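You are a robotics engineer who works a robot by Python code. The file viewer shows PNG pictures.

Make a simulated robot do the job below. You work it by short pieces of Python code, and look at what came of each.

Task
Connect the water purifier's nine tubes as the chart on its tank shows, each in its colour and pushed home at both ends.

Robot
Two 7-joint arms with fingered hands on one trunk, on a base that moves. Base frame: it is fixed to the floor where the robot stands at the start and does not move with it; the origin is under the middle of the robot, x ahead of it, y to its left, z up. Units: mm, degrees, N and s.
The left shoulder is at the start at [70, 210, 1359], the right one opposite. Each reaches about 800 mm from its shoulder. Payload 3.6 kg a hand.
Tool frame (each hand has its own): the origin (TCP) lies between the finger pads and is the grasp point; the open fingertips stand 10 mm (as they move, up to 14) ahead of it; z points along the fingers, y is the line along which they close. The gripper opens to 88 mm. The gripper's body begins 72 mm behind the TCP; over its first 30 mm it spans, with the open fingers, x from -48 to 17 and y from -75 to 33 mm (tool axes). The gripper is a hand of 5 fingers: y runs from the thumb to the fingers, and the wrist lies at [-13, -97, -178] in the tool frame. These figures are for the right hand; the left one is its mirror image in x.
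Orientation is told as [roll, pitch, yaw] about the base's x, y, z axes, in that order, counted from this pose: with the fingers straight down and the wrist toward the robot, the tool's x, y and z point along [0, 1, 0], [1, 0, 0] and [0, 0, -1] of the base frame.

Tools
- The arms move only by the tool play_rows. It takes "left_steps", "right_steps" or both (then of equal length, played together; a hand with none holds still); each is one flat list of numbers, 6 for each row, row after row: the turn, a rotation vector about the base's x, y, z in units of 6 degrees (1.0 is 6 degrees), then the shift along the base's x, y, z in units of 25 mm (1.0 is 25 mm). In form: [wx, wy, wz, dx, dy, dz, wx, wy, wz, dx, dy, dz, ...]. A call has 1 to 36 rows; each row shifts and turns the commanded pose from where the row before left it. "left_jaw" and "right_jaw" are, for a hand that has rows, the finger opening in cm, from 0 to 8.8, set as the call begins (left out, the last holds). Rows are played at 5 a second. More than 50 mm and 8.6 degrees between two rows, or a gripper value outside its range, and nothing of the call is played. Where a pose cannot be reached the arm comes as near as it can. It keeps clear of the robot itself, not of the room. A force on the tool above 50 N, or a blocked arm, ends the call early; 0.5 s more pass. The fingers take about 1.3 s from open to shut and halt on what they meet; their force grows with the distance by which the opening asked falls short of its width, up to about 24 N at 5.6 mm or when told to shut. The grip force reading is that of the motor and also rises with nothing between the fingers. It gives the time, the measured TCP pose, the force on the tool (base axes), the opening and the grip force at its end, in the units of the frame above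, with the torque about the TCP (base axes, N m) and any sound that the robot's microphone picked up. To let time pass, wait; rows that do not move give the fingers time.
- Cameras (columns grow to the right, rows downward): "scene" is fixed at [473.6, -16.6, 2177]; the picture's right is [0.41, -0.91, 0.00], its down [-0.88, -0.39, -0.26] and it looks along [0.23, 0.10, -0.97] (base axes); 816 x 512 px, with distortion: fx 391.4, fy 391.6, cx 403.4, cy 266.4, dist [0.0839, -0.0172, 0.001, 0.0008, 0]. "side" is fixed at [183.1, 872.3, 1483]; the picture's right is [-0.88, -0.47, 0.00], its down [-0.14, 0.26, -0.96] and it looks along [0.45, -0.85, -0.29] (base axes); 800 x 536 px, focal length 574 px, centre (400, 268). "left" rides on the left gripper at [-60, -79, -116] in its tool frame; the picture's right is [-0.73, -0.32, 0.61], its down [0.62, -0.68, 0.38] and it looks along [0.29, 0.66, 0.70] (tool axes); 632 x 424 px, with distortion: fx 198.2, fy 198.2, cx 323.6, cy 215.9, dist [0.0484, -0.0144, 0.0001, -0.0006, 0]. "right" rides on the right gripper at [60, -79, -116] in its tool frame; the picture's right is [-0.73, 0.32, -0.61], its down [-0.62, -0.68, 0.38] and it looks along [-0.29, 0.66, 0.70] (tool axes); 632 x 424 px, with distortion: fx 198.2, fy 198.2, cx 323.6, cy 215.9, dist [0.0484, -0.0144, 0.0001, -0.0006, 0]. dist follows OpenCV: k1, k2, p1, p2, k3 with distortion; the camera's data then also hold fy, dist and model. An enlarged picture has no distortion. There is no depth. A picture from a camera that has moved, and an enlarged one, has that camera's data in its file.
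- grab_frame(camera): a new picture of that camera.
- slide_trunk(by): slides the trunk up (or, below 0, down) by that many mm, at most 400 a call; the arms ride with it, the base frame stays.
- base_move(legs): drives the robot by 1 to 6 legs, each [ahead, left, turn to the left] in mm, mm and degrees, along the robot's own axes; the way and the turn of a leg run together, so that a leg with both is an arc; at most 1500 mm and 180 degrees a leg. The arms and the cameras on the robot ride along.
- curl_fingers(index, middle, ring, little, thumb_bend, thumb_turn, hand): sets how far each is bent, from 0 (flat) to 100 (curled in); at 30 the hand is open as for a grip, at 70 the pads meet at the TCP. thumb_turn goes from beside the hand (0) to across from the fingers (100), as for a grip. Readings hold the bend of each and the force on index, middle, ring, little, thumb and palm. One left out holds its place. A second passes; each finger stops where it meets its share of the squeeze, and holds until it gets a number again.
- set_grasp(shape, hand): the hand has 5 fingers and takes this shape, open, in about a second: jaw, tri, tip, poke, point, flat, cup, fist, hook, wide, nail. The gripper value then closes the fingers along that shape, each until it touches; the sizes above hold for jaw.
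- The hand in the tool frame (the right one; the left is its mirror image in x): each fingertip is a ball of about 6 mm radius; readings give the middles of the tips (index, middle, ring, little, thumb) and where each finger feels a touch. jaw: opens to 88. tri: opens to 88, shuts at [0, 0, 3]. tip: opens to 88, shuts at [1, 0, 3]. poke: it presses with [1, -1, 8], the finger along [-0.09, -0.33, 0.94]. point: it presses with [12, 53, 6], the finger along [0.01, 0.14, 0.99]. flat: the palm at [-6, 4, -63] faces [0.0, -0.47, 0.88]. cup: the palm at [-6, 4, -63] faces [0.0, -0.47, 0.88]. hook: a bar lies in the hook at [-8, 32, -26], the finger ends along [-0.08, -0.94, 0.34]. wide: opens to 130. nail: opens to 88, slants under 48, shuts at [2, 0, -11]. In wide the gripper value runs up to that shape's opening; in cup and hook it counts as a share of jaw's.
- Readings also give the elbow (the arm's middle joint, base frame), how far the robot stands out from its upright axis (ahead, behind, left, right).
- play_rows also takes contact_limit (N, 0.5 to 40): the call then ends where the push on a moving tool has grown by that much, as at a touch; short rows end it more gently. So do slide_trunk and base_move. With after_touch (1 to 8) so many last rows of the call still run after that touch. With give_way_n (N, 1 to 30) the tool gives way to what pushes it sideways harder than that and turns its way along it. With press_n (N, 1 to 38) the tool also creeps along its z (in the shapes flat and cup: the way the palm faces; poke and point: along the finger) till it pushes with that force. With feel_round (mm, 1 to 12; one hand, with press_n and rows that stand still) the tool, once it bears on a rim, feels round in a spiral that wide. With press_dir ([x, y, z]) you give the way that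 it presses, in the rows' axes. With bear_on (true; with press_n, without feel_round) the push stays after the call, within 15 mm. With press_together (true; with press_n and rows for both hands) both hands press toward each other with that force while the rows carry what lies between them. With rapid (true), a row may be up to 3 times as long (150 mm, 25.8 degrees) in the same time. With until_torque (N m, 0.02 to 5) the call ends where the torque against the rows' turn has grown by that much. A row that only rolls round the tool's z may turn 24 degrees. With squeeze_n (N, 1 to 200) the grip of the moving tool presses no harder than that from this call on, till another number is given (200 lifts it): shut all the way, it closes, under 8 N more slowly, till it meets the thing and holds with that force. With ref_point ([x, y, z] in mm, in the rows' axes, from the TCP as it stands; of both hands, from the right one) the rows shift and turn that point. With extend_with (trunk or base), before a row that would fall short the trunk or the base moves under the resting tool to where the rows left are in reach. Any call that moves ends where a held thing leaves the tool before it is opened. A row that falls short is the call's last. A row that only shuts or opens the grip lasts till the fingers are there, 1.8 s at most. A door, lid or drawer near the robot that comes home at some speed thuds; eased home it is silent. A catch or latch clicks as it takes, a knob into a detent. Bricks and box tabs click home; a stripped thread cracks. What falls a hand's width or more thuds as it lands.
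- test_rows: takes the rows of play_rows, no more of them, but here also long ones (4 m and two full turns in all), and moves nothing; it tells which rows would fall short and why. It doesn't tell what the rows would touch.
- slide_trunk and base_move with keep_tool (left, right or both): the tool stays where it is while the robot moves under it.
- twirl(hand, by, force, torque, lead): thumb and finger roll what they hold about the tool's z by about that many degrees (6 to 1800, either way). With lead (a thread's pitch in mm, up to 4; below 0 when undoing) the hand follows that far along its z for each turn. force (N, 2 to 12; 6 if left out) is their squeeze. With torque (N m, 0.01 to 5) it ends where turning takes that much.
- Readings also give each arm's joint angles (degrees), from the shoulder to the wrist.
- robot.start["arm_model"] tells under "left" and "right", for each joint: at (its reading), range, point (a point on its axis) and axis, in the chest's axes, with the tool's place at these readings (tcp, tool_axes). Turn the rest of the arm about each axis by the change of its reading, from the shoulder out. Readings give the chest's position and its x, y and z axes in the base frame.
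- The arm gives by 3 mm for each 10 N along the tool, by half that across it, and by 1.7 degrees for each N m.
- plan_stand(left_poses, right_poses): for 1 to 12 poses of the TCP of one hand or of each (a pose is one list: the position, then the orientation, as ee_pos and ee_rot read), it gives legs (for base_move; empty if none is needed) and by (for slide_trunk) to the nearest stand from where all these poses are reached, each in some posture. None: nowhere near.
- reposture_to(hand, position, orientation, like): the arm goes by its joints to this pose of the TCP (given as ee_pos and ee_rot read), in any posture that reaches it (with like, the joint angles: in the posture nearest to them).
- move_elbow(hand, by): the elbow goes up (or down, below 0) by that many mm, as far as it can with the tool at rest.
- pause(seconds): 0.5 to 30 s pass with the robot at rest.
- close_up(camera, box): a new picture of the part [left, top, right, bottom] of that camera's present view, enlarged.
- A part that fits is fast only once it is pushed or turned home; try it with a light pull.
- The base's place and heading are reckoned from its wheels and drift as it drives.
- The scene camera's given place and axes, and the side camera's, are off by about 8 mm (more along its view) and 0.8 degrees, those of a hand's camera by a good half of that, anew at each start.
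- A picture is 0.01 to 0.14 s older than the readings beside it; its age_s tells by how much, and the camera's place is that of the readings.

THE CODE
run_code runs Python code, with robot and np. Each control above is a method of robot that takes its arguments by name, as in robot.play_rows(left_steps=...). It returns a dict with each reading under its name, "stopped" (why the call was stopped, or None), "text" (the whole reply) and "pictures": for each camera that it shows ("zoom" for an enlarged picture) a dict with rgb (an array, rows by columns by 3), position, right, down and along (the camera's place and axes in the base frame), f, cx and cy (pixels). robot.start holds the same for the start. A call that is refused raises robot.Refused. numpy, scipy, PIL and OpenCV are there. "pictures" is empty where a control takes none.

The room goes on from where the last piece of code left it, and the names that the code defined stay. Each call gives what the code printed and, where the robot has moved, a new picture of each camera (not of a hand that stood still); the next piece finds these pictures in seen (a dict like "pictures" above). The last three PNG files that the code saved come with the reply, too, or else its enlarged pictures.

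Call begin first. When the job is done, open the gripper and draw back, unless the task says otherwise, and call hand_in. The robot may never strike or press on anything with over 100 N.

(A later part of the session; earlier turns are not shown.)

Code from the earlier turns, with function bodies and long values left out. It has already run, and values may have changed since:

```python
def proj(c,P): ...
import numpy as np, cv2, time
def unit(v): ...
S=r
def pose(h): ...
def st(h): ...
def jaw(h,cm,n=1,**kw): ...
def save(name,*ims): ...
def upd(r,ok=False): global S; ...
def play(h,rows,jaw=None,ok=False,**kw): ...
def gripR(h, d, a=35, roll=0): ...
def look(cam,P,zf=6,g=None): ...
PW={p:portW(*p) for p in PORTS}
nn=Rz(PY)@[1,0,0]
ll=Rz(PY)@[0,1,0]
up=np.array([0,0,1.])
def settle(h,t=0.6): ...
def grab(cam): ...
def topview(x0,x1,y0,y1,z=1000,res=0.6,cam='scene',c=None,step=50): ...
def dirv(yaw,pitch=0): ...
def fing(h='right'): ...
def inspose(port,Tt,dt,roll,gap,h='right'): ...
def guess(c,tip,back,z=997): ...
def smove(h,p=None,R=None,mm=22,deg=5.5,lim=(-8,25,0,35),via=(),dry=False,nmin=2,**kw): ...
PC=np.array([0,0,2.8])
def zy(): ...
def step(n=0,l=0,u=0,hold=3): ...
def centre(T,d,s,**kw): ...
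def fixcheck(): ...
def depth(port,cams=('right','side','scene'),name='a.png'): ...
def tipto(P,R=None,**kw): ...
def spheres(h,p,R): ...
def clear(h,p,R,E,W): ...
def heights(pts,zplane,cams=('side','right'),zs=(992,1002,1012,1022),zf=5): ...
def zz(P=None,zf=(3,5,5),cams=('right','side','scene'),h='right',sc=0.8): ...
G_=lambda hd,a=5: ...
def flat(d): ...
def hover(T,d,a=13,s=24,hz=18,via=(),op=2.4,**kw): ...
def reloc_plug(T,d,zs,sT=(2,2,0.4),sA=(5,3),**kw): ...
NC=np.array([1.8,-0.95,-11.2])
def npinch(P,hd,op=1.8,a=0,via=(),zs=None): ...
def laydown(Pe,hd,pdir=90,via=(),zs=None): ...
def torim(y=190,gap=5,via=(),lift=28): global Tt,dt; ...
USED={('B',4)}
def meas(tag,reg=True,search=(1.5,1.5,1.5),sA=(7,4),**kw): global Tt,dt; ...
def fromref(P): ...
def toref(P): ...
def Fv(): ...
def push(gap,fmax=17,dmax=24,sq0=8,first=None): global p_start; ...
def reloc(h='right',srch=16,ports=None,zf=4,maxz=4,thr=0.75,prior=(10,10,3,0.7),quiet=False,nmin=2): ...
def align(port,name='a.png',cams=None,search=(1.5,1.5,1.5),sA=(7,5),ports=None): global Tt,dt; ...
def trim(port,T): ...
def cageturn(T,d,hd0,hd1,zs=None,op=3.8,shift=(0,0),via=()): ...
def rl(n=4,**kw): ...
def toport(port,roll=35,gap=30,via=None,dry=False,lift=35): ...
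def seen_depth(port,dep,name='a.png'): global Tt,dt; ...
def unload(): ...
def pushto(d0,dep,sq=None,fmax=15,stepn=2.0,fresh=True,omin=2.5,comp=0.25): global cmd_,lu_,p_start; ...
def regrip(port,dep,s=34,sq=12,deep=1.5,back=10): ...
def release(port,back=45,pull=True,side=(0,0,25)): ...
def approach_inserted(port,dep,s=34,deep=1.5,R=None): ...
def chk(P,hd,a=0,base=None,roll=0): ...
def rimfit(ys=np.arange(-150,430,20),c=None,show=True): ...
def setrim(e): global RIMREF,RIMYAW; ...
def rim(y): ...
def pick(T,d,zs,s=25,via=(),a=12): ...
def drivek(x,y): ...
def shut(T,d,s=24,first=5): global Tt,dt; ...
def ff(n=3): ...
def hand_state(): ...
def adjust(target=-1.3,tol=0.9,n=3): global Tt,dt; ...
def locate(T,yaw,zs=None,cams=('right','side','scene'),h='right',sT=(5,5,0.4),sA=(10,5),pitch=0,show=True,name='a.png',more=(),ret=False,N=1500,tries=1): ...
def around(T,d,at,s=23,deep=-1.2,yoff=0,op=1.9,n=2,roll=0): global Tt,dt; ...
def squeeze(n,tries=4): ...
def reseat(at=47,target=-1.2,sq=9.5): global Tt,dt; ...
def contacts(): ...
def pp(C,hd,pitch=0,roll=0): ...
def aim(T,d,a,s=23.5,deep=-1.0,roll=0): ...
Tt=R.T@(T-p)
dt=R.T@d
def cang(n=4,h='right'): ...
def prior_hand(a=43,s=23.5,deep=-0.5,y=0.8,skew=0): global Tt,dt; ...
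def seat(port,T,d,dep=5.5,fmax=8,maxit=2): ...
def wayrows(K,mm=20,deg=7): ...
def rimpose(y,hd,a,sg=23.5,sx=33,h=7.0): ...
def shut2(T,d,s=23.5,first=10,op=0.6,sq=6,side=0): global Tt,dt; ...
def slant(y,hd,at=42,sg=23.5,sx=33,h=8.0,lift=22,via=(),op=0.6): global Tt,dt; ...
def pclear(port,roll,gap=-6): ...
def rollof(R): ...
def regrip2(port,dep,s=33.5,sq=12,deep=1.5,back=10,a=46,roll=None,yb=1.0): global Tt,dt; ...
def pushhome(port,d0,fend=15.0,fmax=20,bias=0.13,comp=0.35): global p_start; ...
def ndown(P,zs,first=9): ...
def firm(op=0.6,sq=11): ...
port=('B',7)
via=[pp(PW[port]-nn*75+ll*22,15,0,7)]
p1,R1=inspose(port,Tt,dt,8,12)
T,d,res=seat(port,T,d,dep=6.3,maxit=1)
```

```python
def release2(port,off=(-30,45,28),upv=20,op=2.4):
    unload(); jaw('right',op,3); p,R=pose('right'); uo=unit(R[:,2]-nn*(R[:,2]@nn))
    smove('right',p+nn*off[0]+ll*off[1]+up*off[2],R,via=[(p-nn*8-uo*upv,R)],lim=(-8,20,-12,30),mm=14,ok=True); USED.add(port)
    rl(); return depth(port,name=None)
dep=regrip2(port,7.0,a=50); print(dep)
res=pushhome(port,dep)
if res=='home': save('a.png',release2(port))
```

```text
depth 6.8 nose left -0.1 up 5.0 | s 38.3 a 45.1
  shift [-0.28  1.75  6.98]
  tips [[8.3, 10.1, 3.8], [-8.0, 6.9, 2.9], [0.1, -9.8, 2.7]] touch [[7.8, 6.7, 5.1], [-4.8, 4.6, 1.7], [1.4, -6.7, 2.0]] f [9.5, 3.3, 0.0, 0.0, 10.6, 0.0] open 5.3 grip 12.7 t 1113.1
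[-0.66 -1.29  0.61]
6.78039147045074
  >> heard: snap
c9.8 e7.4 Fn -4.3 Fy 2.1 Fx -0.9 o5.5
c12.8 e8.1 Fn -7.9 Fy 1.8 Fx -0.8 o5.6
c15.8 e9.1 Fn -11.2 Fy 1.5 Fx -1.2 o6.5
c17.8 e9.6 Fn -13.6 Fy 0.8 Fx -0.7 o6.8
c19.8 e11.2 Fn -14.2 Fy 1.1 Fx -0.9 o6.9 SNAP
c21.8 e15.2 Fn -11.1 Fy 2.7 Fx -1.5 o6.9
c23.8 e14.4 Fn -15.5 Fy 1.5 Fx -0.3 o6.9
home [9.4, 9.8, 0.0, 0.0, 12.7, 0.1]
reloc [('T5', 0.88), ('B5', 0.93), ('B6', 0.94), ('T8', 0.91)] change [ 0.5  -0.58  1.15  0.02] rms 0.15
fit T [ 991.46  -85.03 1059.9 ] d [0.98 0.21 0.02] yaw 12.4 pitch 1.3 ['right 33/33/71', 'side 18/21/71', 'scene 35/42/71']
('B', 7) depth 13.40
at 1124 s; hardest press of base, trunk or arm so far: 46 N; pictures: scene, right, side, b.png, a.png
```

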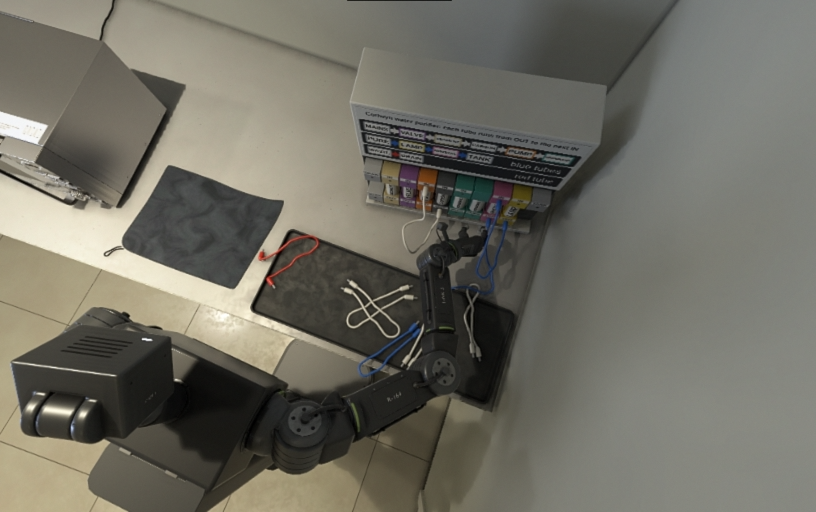

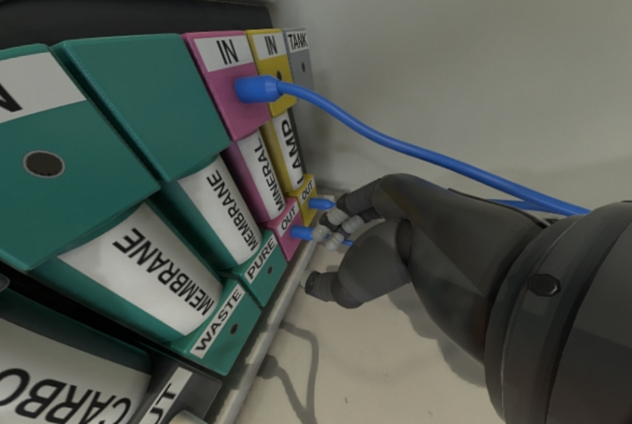

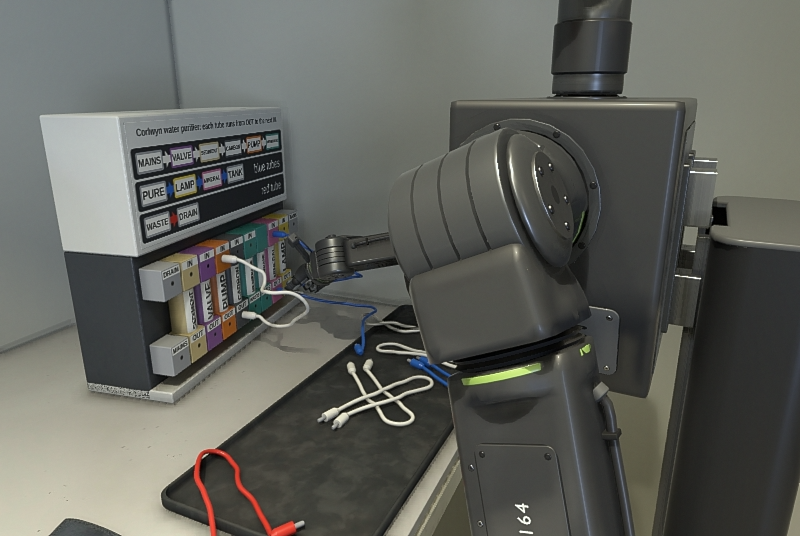

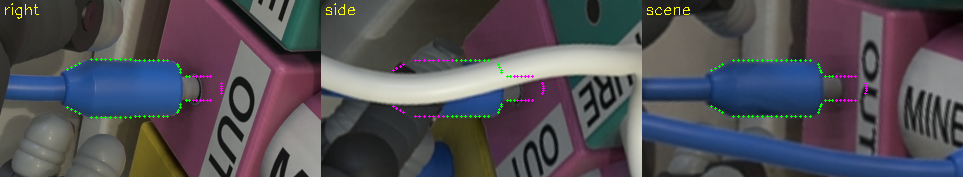

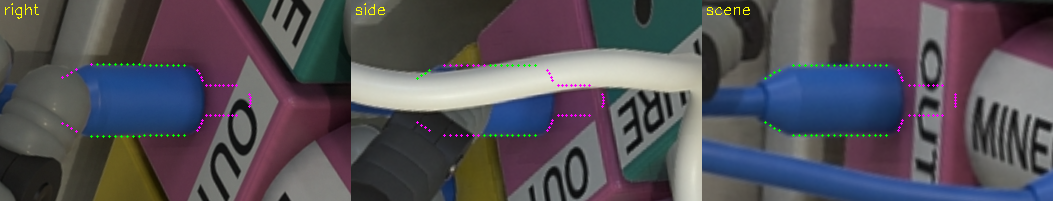

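```python
p,R=pose('right')
smove('right',[680,70,1110],G_(75,22),via=[(p-nn*90+ll*5,gripR('right',dirv(15),48,10)),([735,-25,1110],gripR('right',dirv(35),38,8))]); st('right'); rl()
save('a.png',*zz([725,-40,1005],zf=(2.5,6,6),sc=1)); save('b.png',topview(400,1020,-280,420,res=0.8))
```

```text
right t 1128.1 p [678.5, 70.7, 1111.5] rot [22.3, 0.2, -15.1] F [0.9, 0.3, 0.3] M [0.0, 0.02, 0.01] open 26.1 grip 0.0 
   q [45.1, 75.3, -68.6, 129.8, 32.2, -51.7, 91.7] elbow [370.5, -196.6, 1335.5]
reloc [('T2', 0.95), ('T5', 0.94), ('B2', 0.97)] change [ 1.54  1.78 -1.6  -0.04] rms 0.07
at 1128 s; hardest press of base, trunk or arm so far: 46 N; pictures: scene, right, side, a.png, b.png
```

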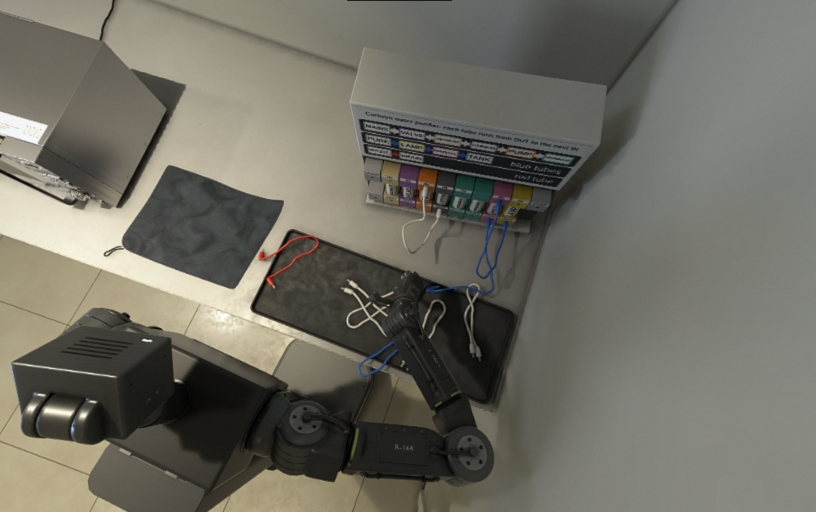

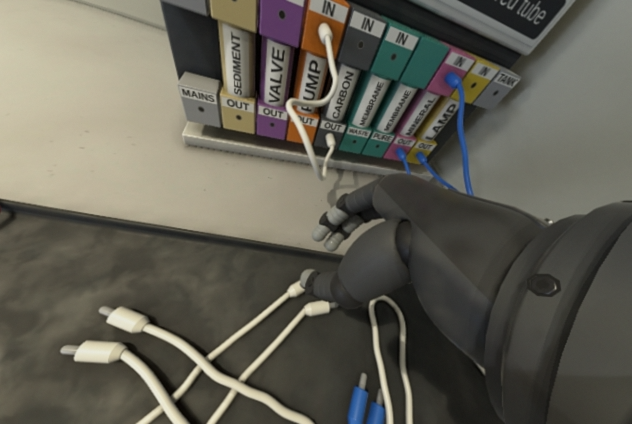

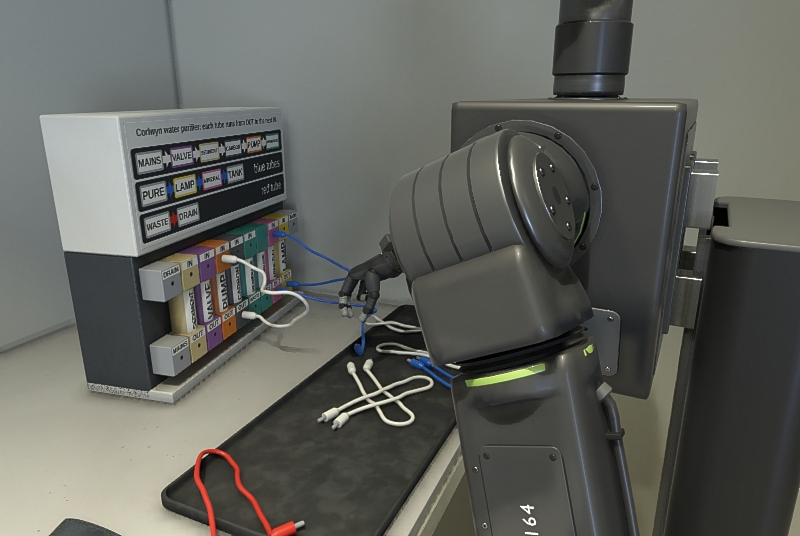

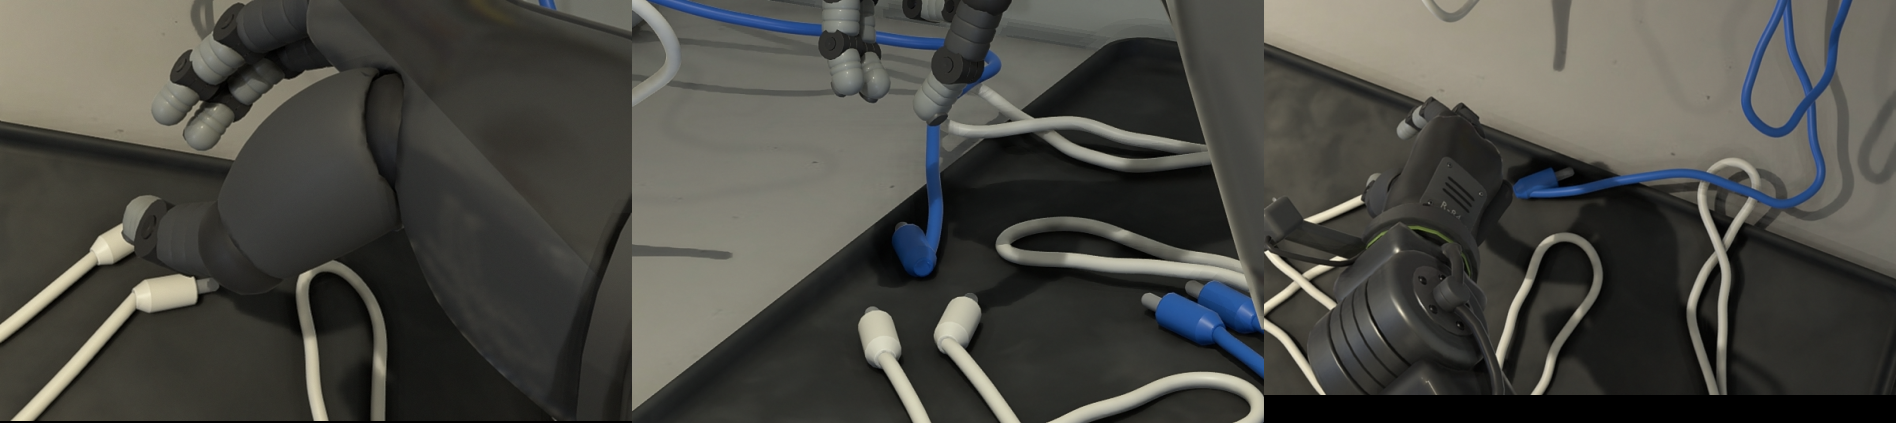

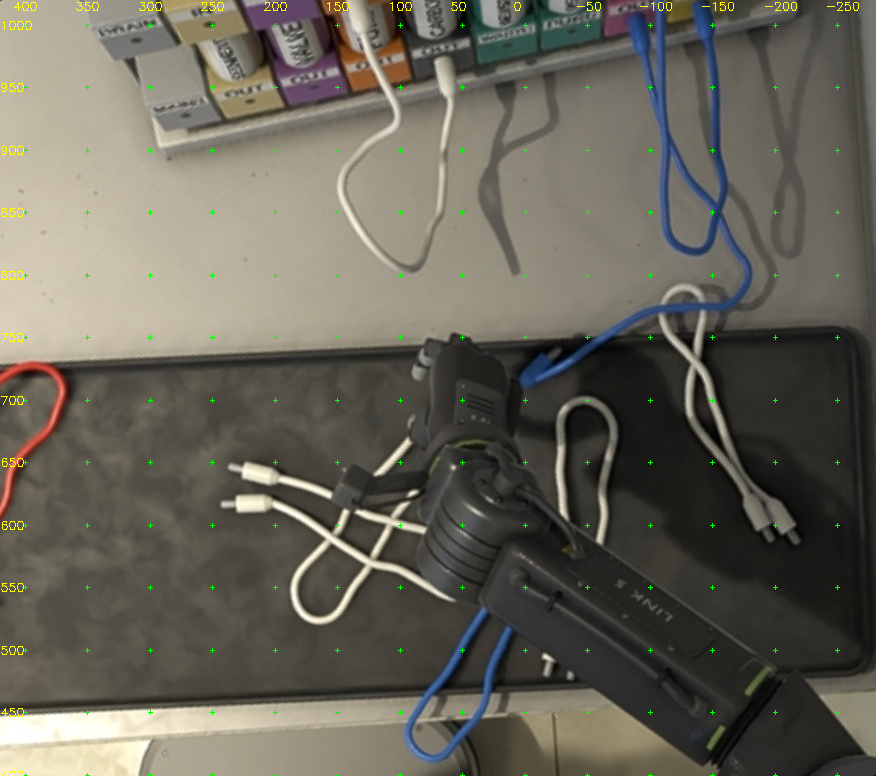

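```python
def ladder(P,z0=1000,zs=range(995,1061,10),cams=('side','right'),zf=(6,3)):
    g=grab('scene'); o=g['position']; P=np.array([P[0],P[1],z0],float); pts=[o+(P-o)*(z-o[2])/(z0-o[2]) for z in zs]; ims=[]
    for cam,f in zip(cams,zf):
        c=look(cam,pts[len(pts)//2],f); im=c['rgb'].copy(); uv=proj(c,pts)
        for z,u in zip(zs,uv): cv2.circle(im,(int(u[0]),int(u[1])),2,(255,255,0),-1); cv2.putText(im,str(z),(int(u[0])+5,int(u[1])+4),0,0.35,(255,255,0))
        ims.append(im)
    return ims,pts
smove('right',[690,10,1110],G_(105,10)); rl()
save('a.png',topview(680,830,-130,40,res=0.3,step=20))
ims,pts=ladder((742,-47),zs=range(995,1046,5)); save('b.png',*ims)
```

```text
reloc [('T2', 0.96), ('T5', 0.94), ('B3', 0.99)] change [-0.36 -0.31  0.46  0.03] rms 0.09
at 1130 s; hardest press of base, trunk or arm so far: 46 N; pictures: scene, right, side, a.png, b.png
```

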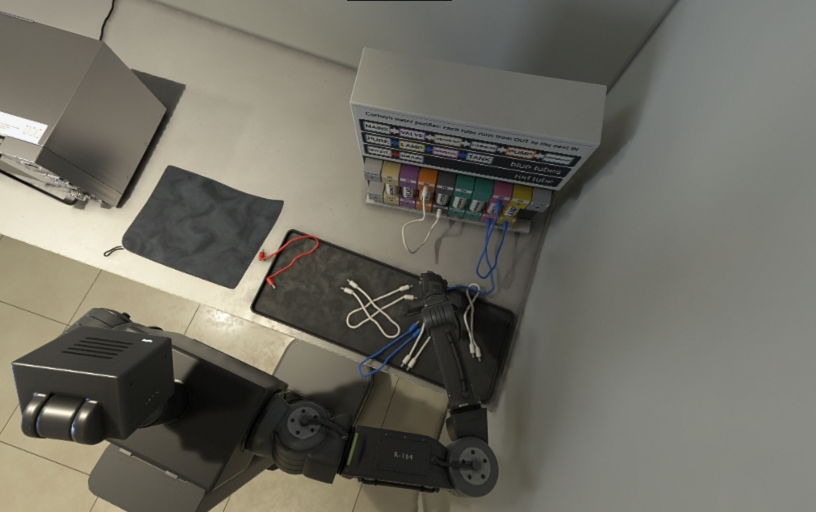

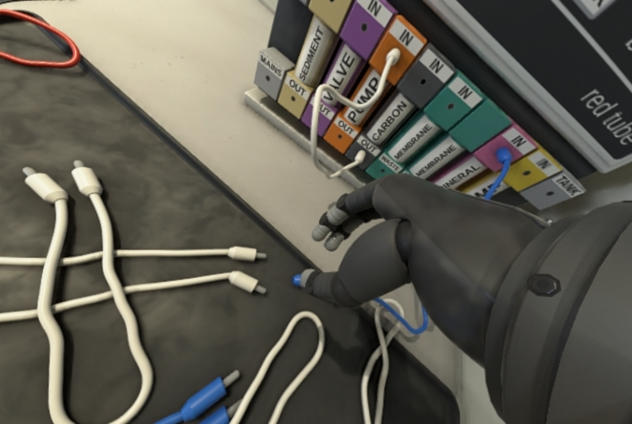

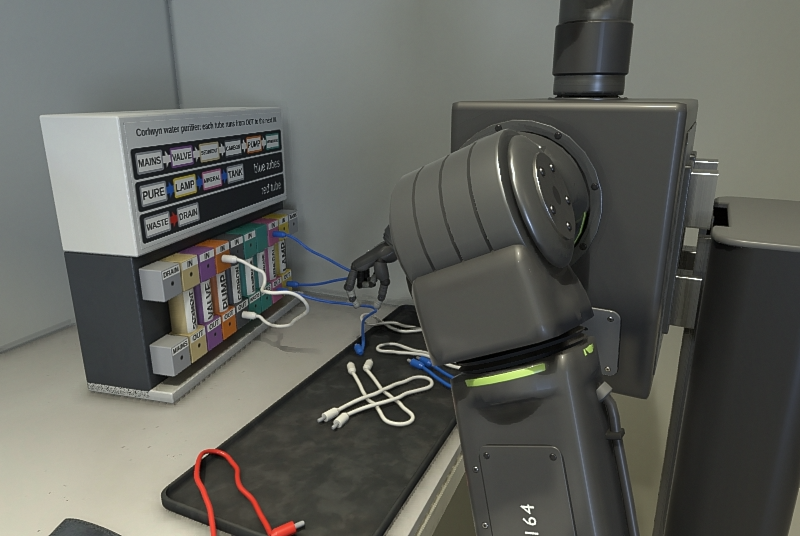

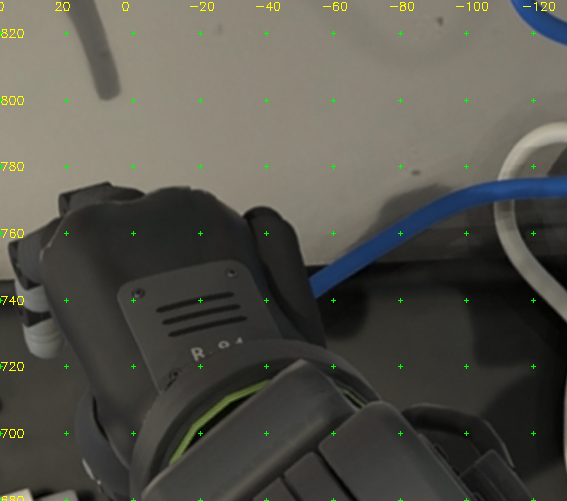

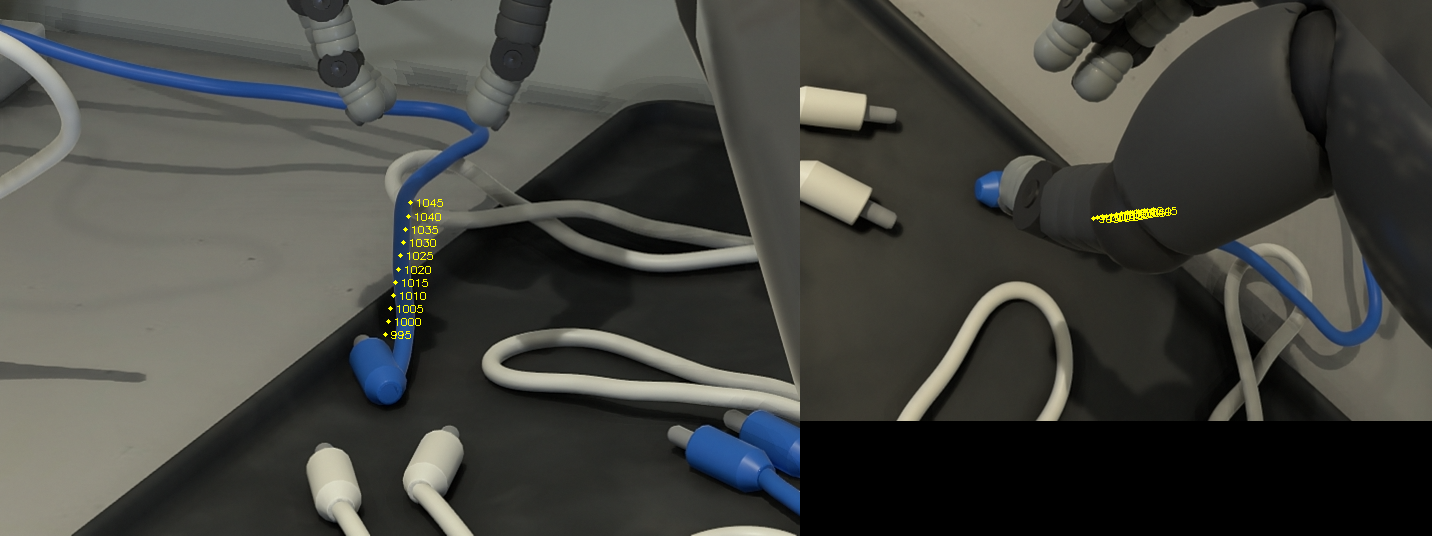

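```python
upd(robot.set_grasp(shape='nail',hand='right'))
R=G_(120,0); P=np.array([741,-54.5,rim(-55)[2]+7.5]); p=P-R@NC
smove('right',p+[0,0,45],R,jaw=2.2); r=smove('right',p+[0,0,4],R,contact_limit=3,ok=True); st('right'); fing()
save('a.png',*zz(P,zf=(3,6),cams=('right','side'),sc=1))
```

```text
right t 1135.6 p [745.4, -54.5, 1007.3] rot [0.1, 0.1, 30.3] F [0.3, 0.0, 0.9] M [0.0, 0.0, -0.01] open 20.0 grip 0.0 
   q [49.5, 66.9, -75.8, 86.0, 88.6, -30.0, -19.9] elbow [408.3, -176.3, 1310.5]
  tips [[1.3, 17.0, -9.8], [-6.4, -2.6, -40.2], [0.8, -16.9, -10.9]] touch [] f [0.0, 0.0, 0.0, 0.0, 0.0, 0.0] open 20.0 grip 0.0 t 1135.6
at 1136 s; hardest press of base, trunk or arm so far: 46 N; pictures: scene, right, side, a.png
```

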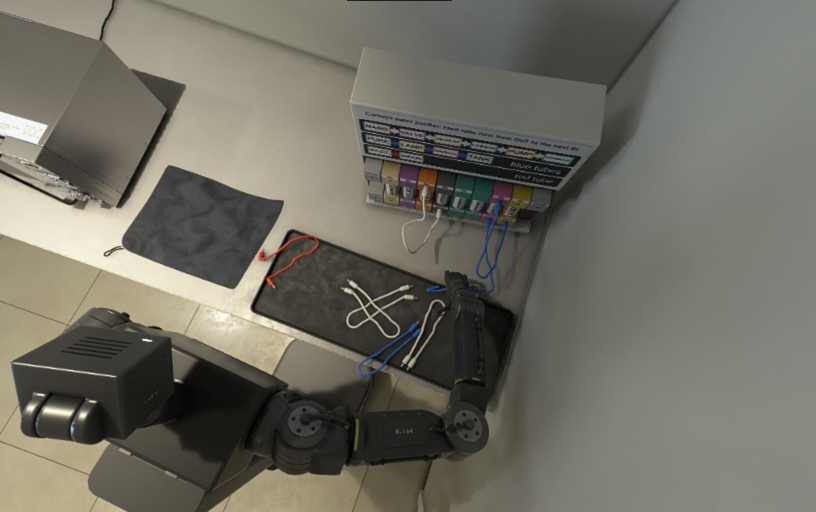

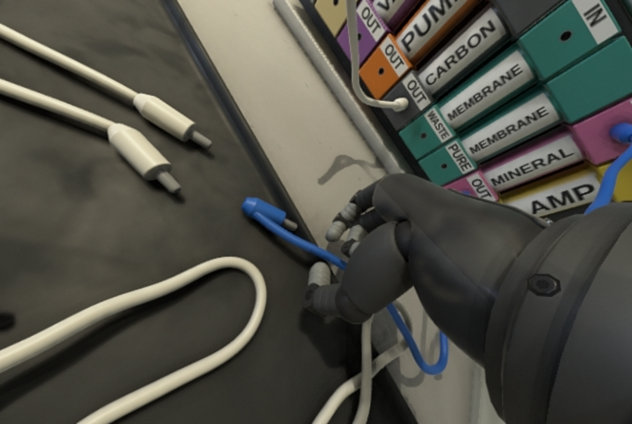

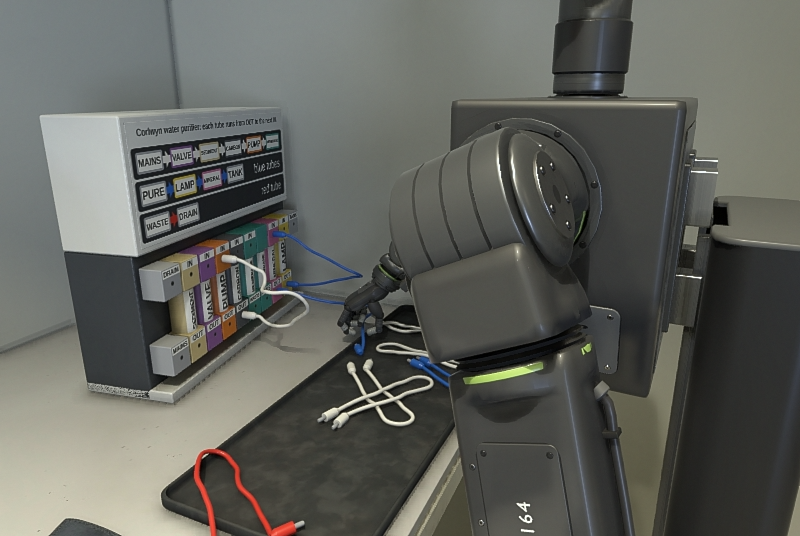

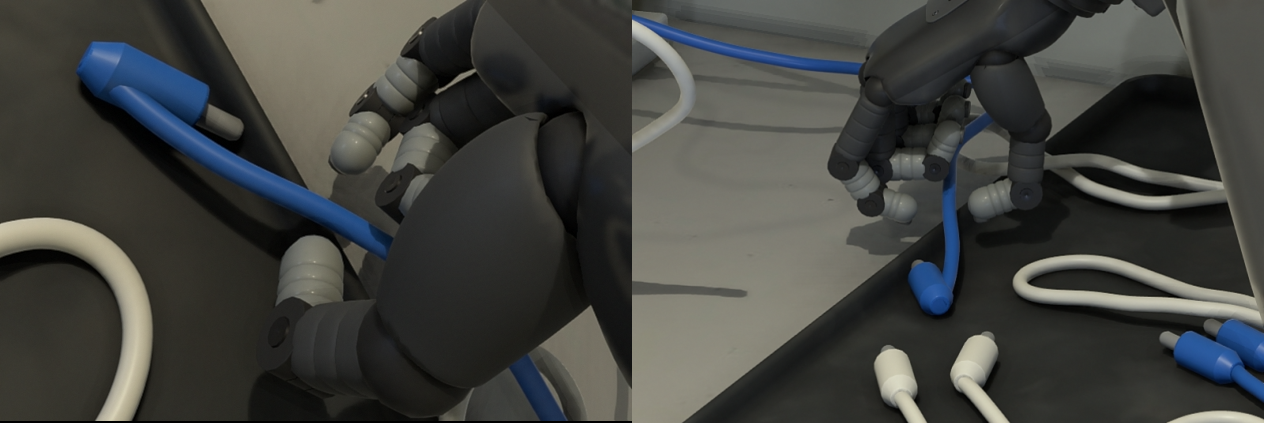

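```python
play('right',[[0,0,0,0,0,-1.5/25]]*3+[[0]*6]); play('right',[[0]*6]*6,0,squeeze_n=5); fing()
p,R=pose('right'); smove('right',p+[-3,8,50],R,mm=10); fing(); settle('right',0.8)
save('a.png',*zz(pose('right')[0]+[-15,30,-10],zf=(2,5),cams=('right','side'),sc=1))
```

```text
tips [[2.7, 10.4, -9.8], [-6.8, -3.1, -47.5], [3.4, -8.5, -10.8]] touch [[6.1, 7.1, -3.9], [-0.5, -3.6, -5.2]] f [5.7, 0.0, 0.0, 0.1, 3.6, 0.1] open 4.8 grip 5.1 t 1139.8
  off target by 3.3 mm 0.1 deg [-2.2  2.4 -0.4]
  tips [[3.1, 7.5, -10.8], [-7.0, -2.2, -48.2], [2.8, -6.0, -13.0]] touch [] f [0.0, 0.0, 0.1, 0.0, 0.0, 0.0] open 3.9 grip 4.8 t 1141.9
at 1143 s; hardest press of base, trunk or arm so far: 46 N; pictures: scene, right, side, a.png
```

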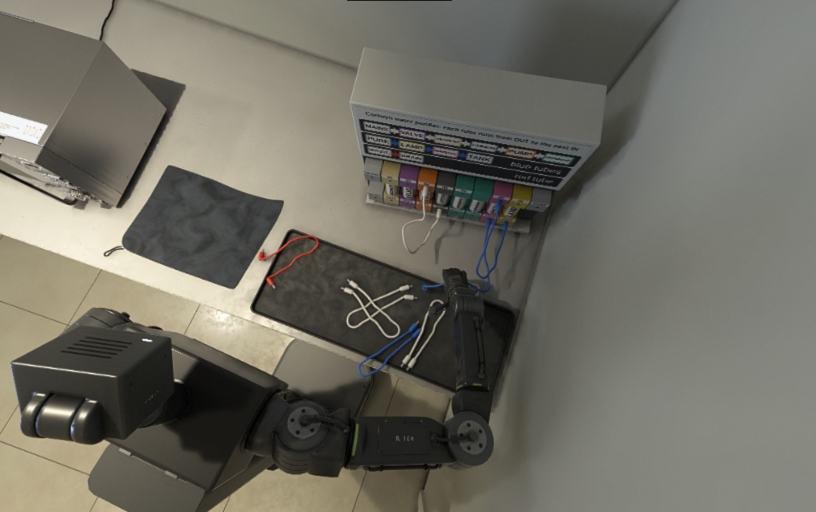

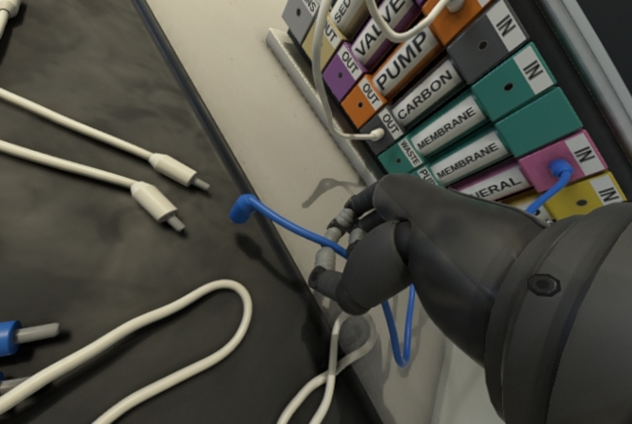

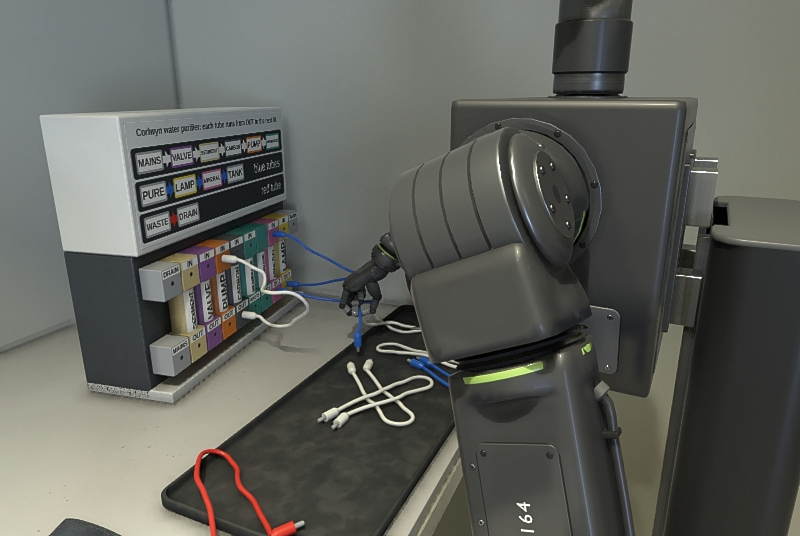

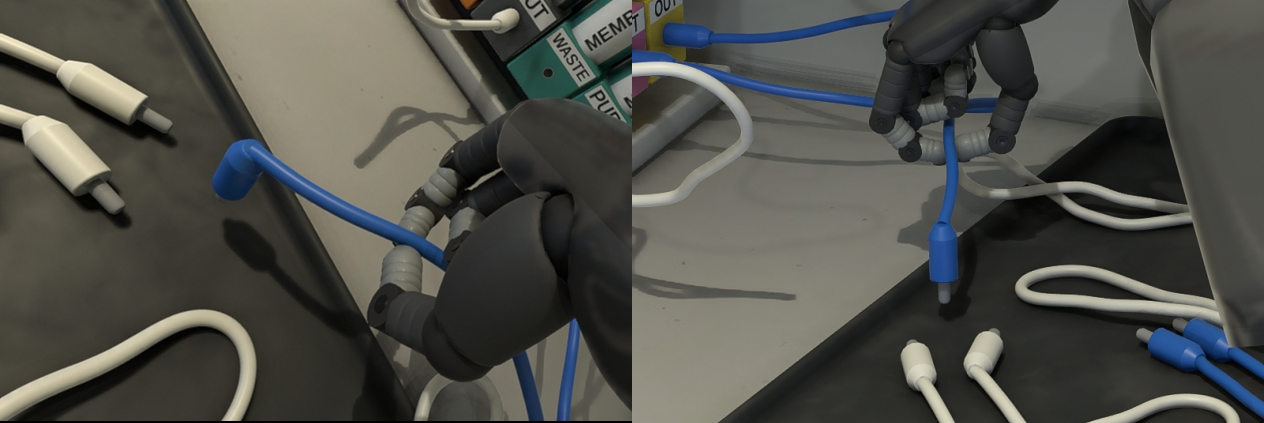

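```python
p,R=pose('right'); u=dirv(104); A=p+u*48+[0,0,2]
smove('right',A,R,mm=10); settle('right',0.8); im=zz(A+[-15,40,-20],zf=(2,5),cams=('right','side'),sc=1)
B=A-u*52; B[2]=rim(-50)[2]+9+NC[2]
smove('right',B,R,via=[(A+[0,0,-10]-u*3,R),(A-u*22+[0,0,-19],R),(A-u*40+[0,0,-36],R)],mm=8); settle('right',0.5)
im2=zz(B+[-15,40,5],zf=(2,5),cams=('right','side'),sc=1); save('a.png',*im); save('b.png',*im2)
```

```text
off target by 3.3 mm 0.1 deg [ 1.61 -2.57  1.2 ]
at 1151 s; hardest press of base, trunk or arm so far: 46 N; pictures: scene, right, side, a.png, b.png
```

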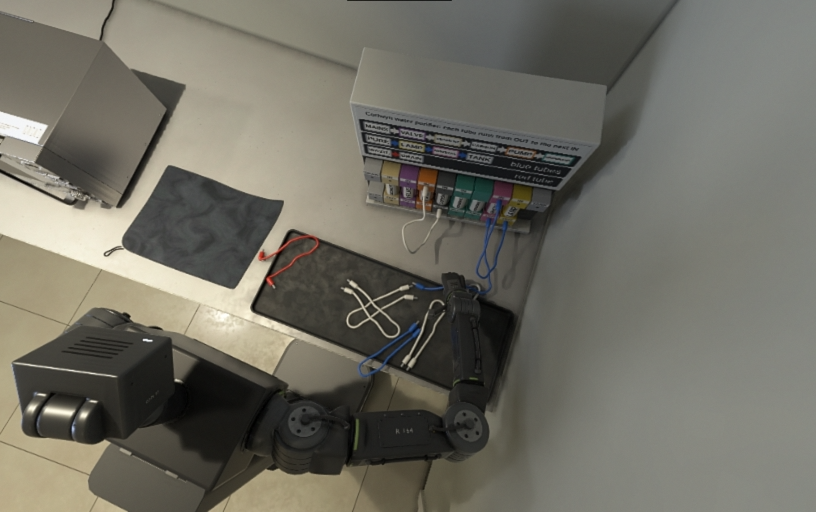

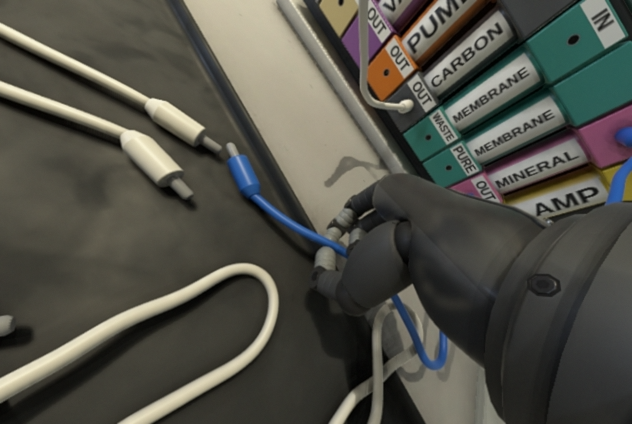

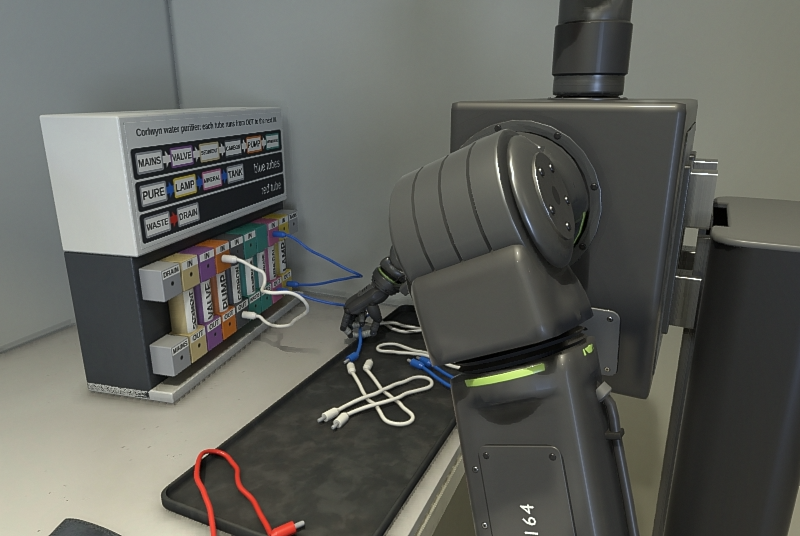

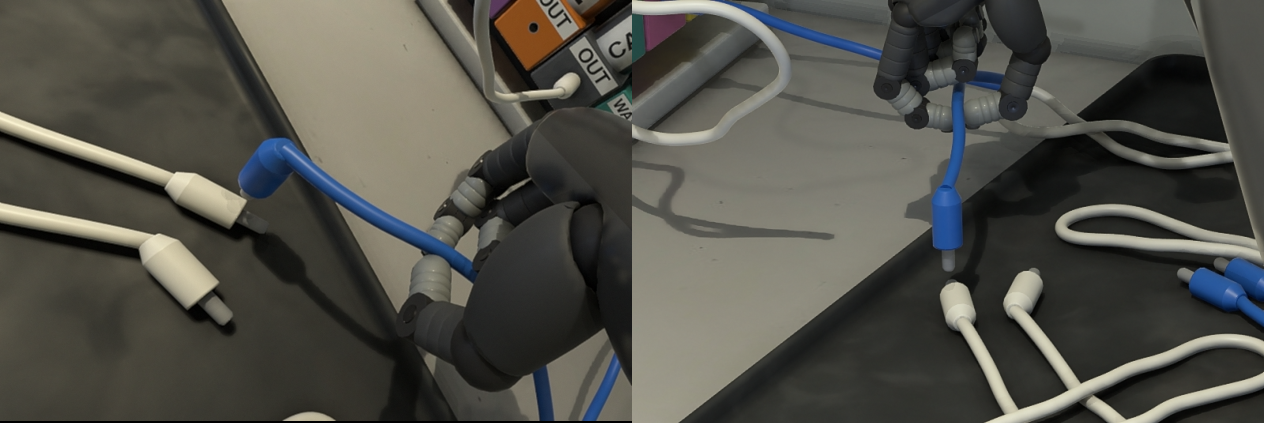

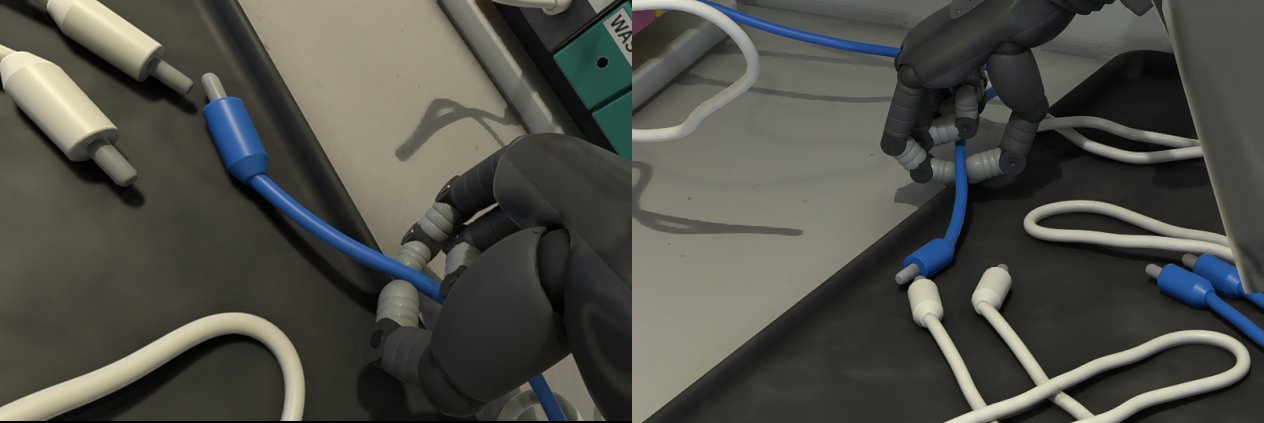

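```python
p,R=pose('right'); smove('right',p+[-16,-38,1],R,mm=8); jaw('right',1.6,2); jaw('right',3.0,3)
smove('right',pose('right')[0]+[-10,20,70],R,via=[(pose('right')[0]+[0,0,35],R)],mm=15)
upd(robot.set_grasp(shape='tri',hand='right')); jaw('right',2.0,3,squeeze_n=6)
smove('right',[690,-15,1060],G_(80,12)); rl(); st('right')
save('a.png',*zz([710,-10,1001],zf=(3,6),cams=('right','side'),sc=1))
```

```text
reloc [('B3', 0.99), ('B2', 0.95), ('B5', 0.96), ('B1', 0.98)] change [-0.31  1.01 -0.58  0.05] rms 0.07
right t 1163.8 p [688.7, -16.2, 1059.7] rot [12.2, -0.2, -9.7] F [0.1, 0.2, -0.3] M [0.01, -0.02, -0.02] open 18.8 grip 0.0 
   q [41.4, 78.5, -69.6, 116.7, 36.5, -40.9, 72.6] elbow [358.2, -195.6, 1342.4]
at 1164 s; hardest press of base, trunk or arm so far: 46 N; pictures: scene, right, side, a.png
```

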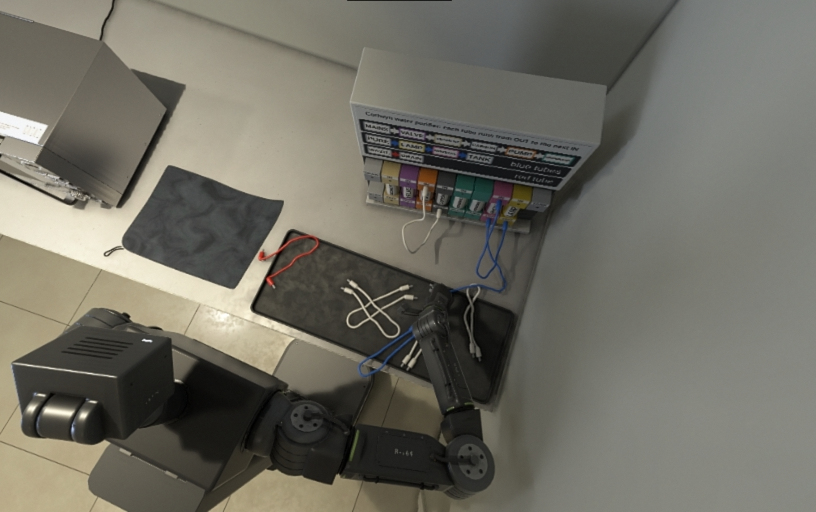

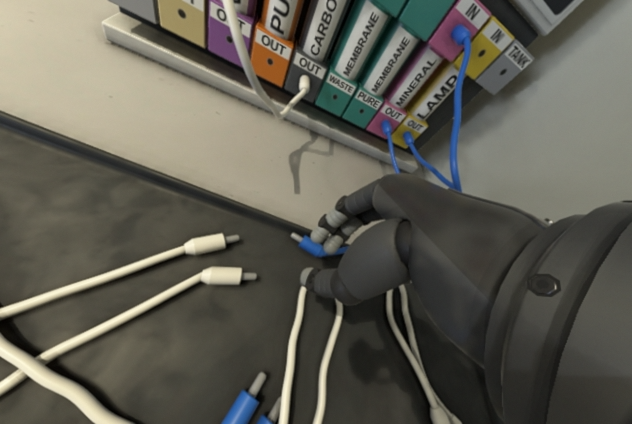

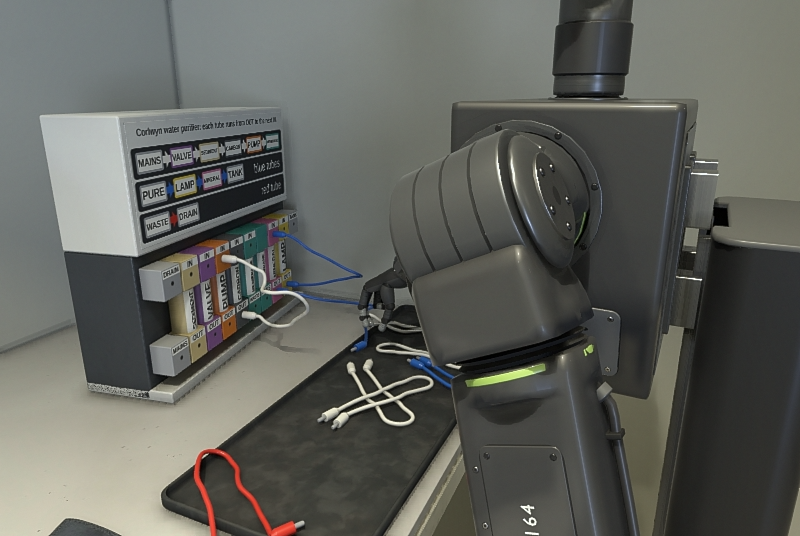

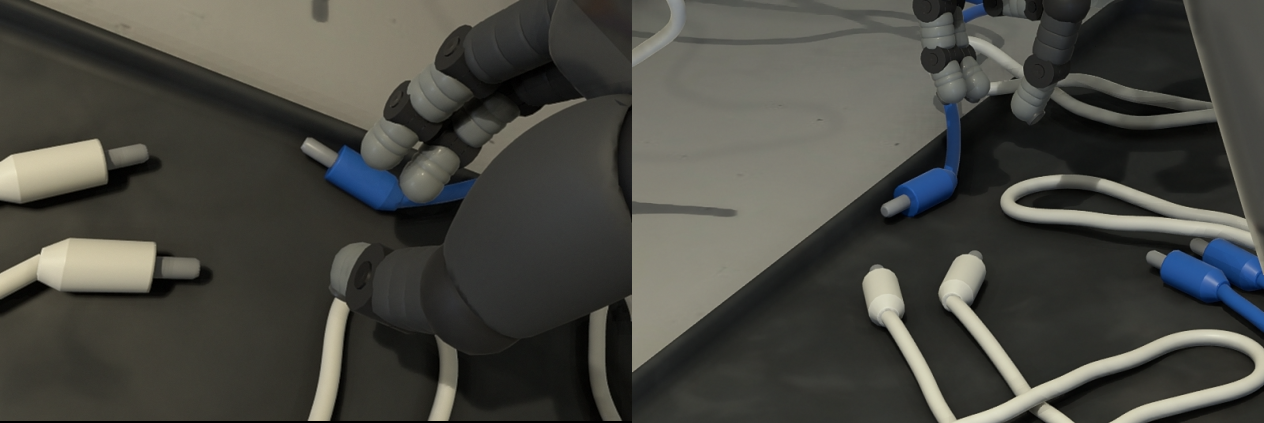

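```python
g=grab('right'); t,yw=guess(g,(291,235),(321,253),z=1001); print(t,yw)
T,d=locate(t,yw,None,cams=('right','side'),pitch=0,sT=(3,3,2),sA=(8,5),N=5000,name='b.png')
C=T-d*23.5; print(C,C-rim(C[1]),zy())
R=G_(88,12); pg=C-R@PC
smove('right',pg+[-6,0,19],R,jaw=1.9); rl(); T,d=reloc_plug(T,d,None,sT=(2,2,1.2),sA=(4,3),name='b.png',cams=('right','side')); C=T-d*23.5; print(C,C-rim(C[1]),zy())
p,R=pose('right'); print([p+R@np.array(S['right_fingertips'][i])-rim(C[1]) for i in (0,1,4)])
save('a.png',*zz(C,zf=(4,6),cams=('right','side'),sc=1))
```

```text
[ 733.1     0.82 1001.  ] 80.01198873902156
fit T [ 734.44    0.38 1000.62] d [0.18 0.98 0.01] yaw 79.8 pitch 0.5 ['right 65/65/77', 'side 64/69/69']
[ 730.3   -22.75 1000.41] [-13.77  -0.02  -5.61] 993.1180739243223
reloc [('B6', 0.96)] change [ 0.11 -0.73  0.83 -0.  ] rms 0.00
fit T [ 733.52   -0.31 1002.05] d [ 0.19  0.98 -0.  ] yaw 79.3 pitch -0.0 ['right 56/56/77', 'side 56/63/69']
[ 729.16  -23.4  1002.06] [-15.01  -0.02  -4.78] 993.9452555239654
[array([-4.11,  6.3 , 13.19]), array([-3.  , -7.41, 10.59]), array([-35.22,   1.02,  13.04])]
at 1165 s; hardest press of base, trunk or arm so far: 46 N; pictures: scene, right, side, b.png, a.png
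```

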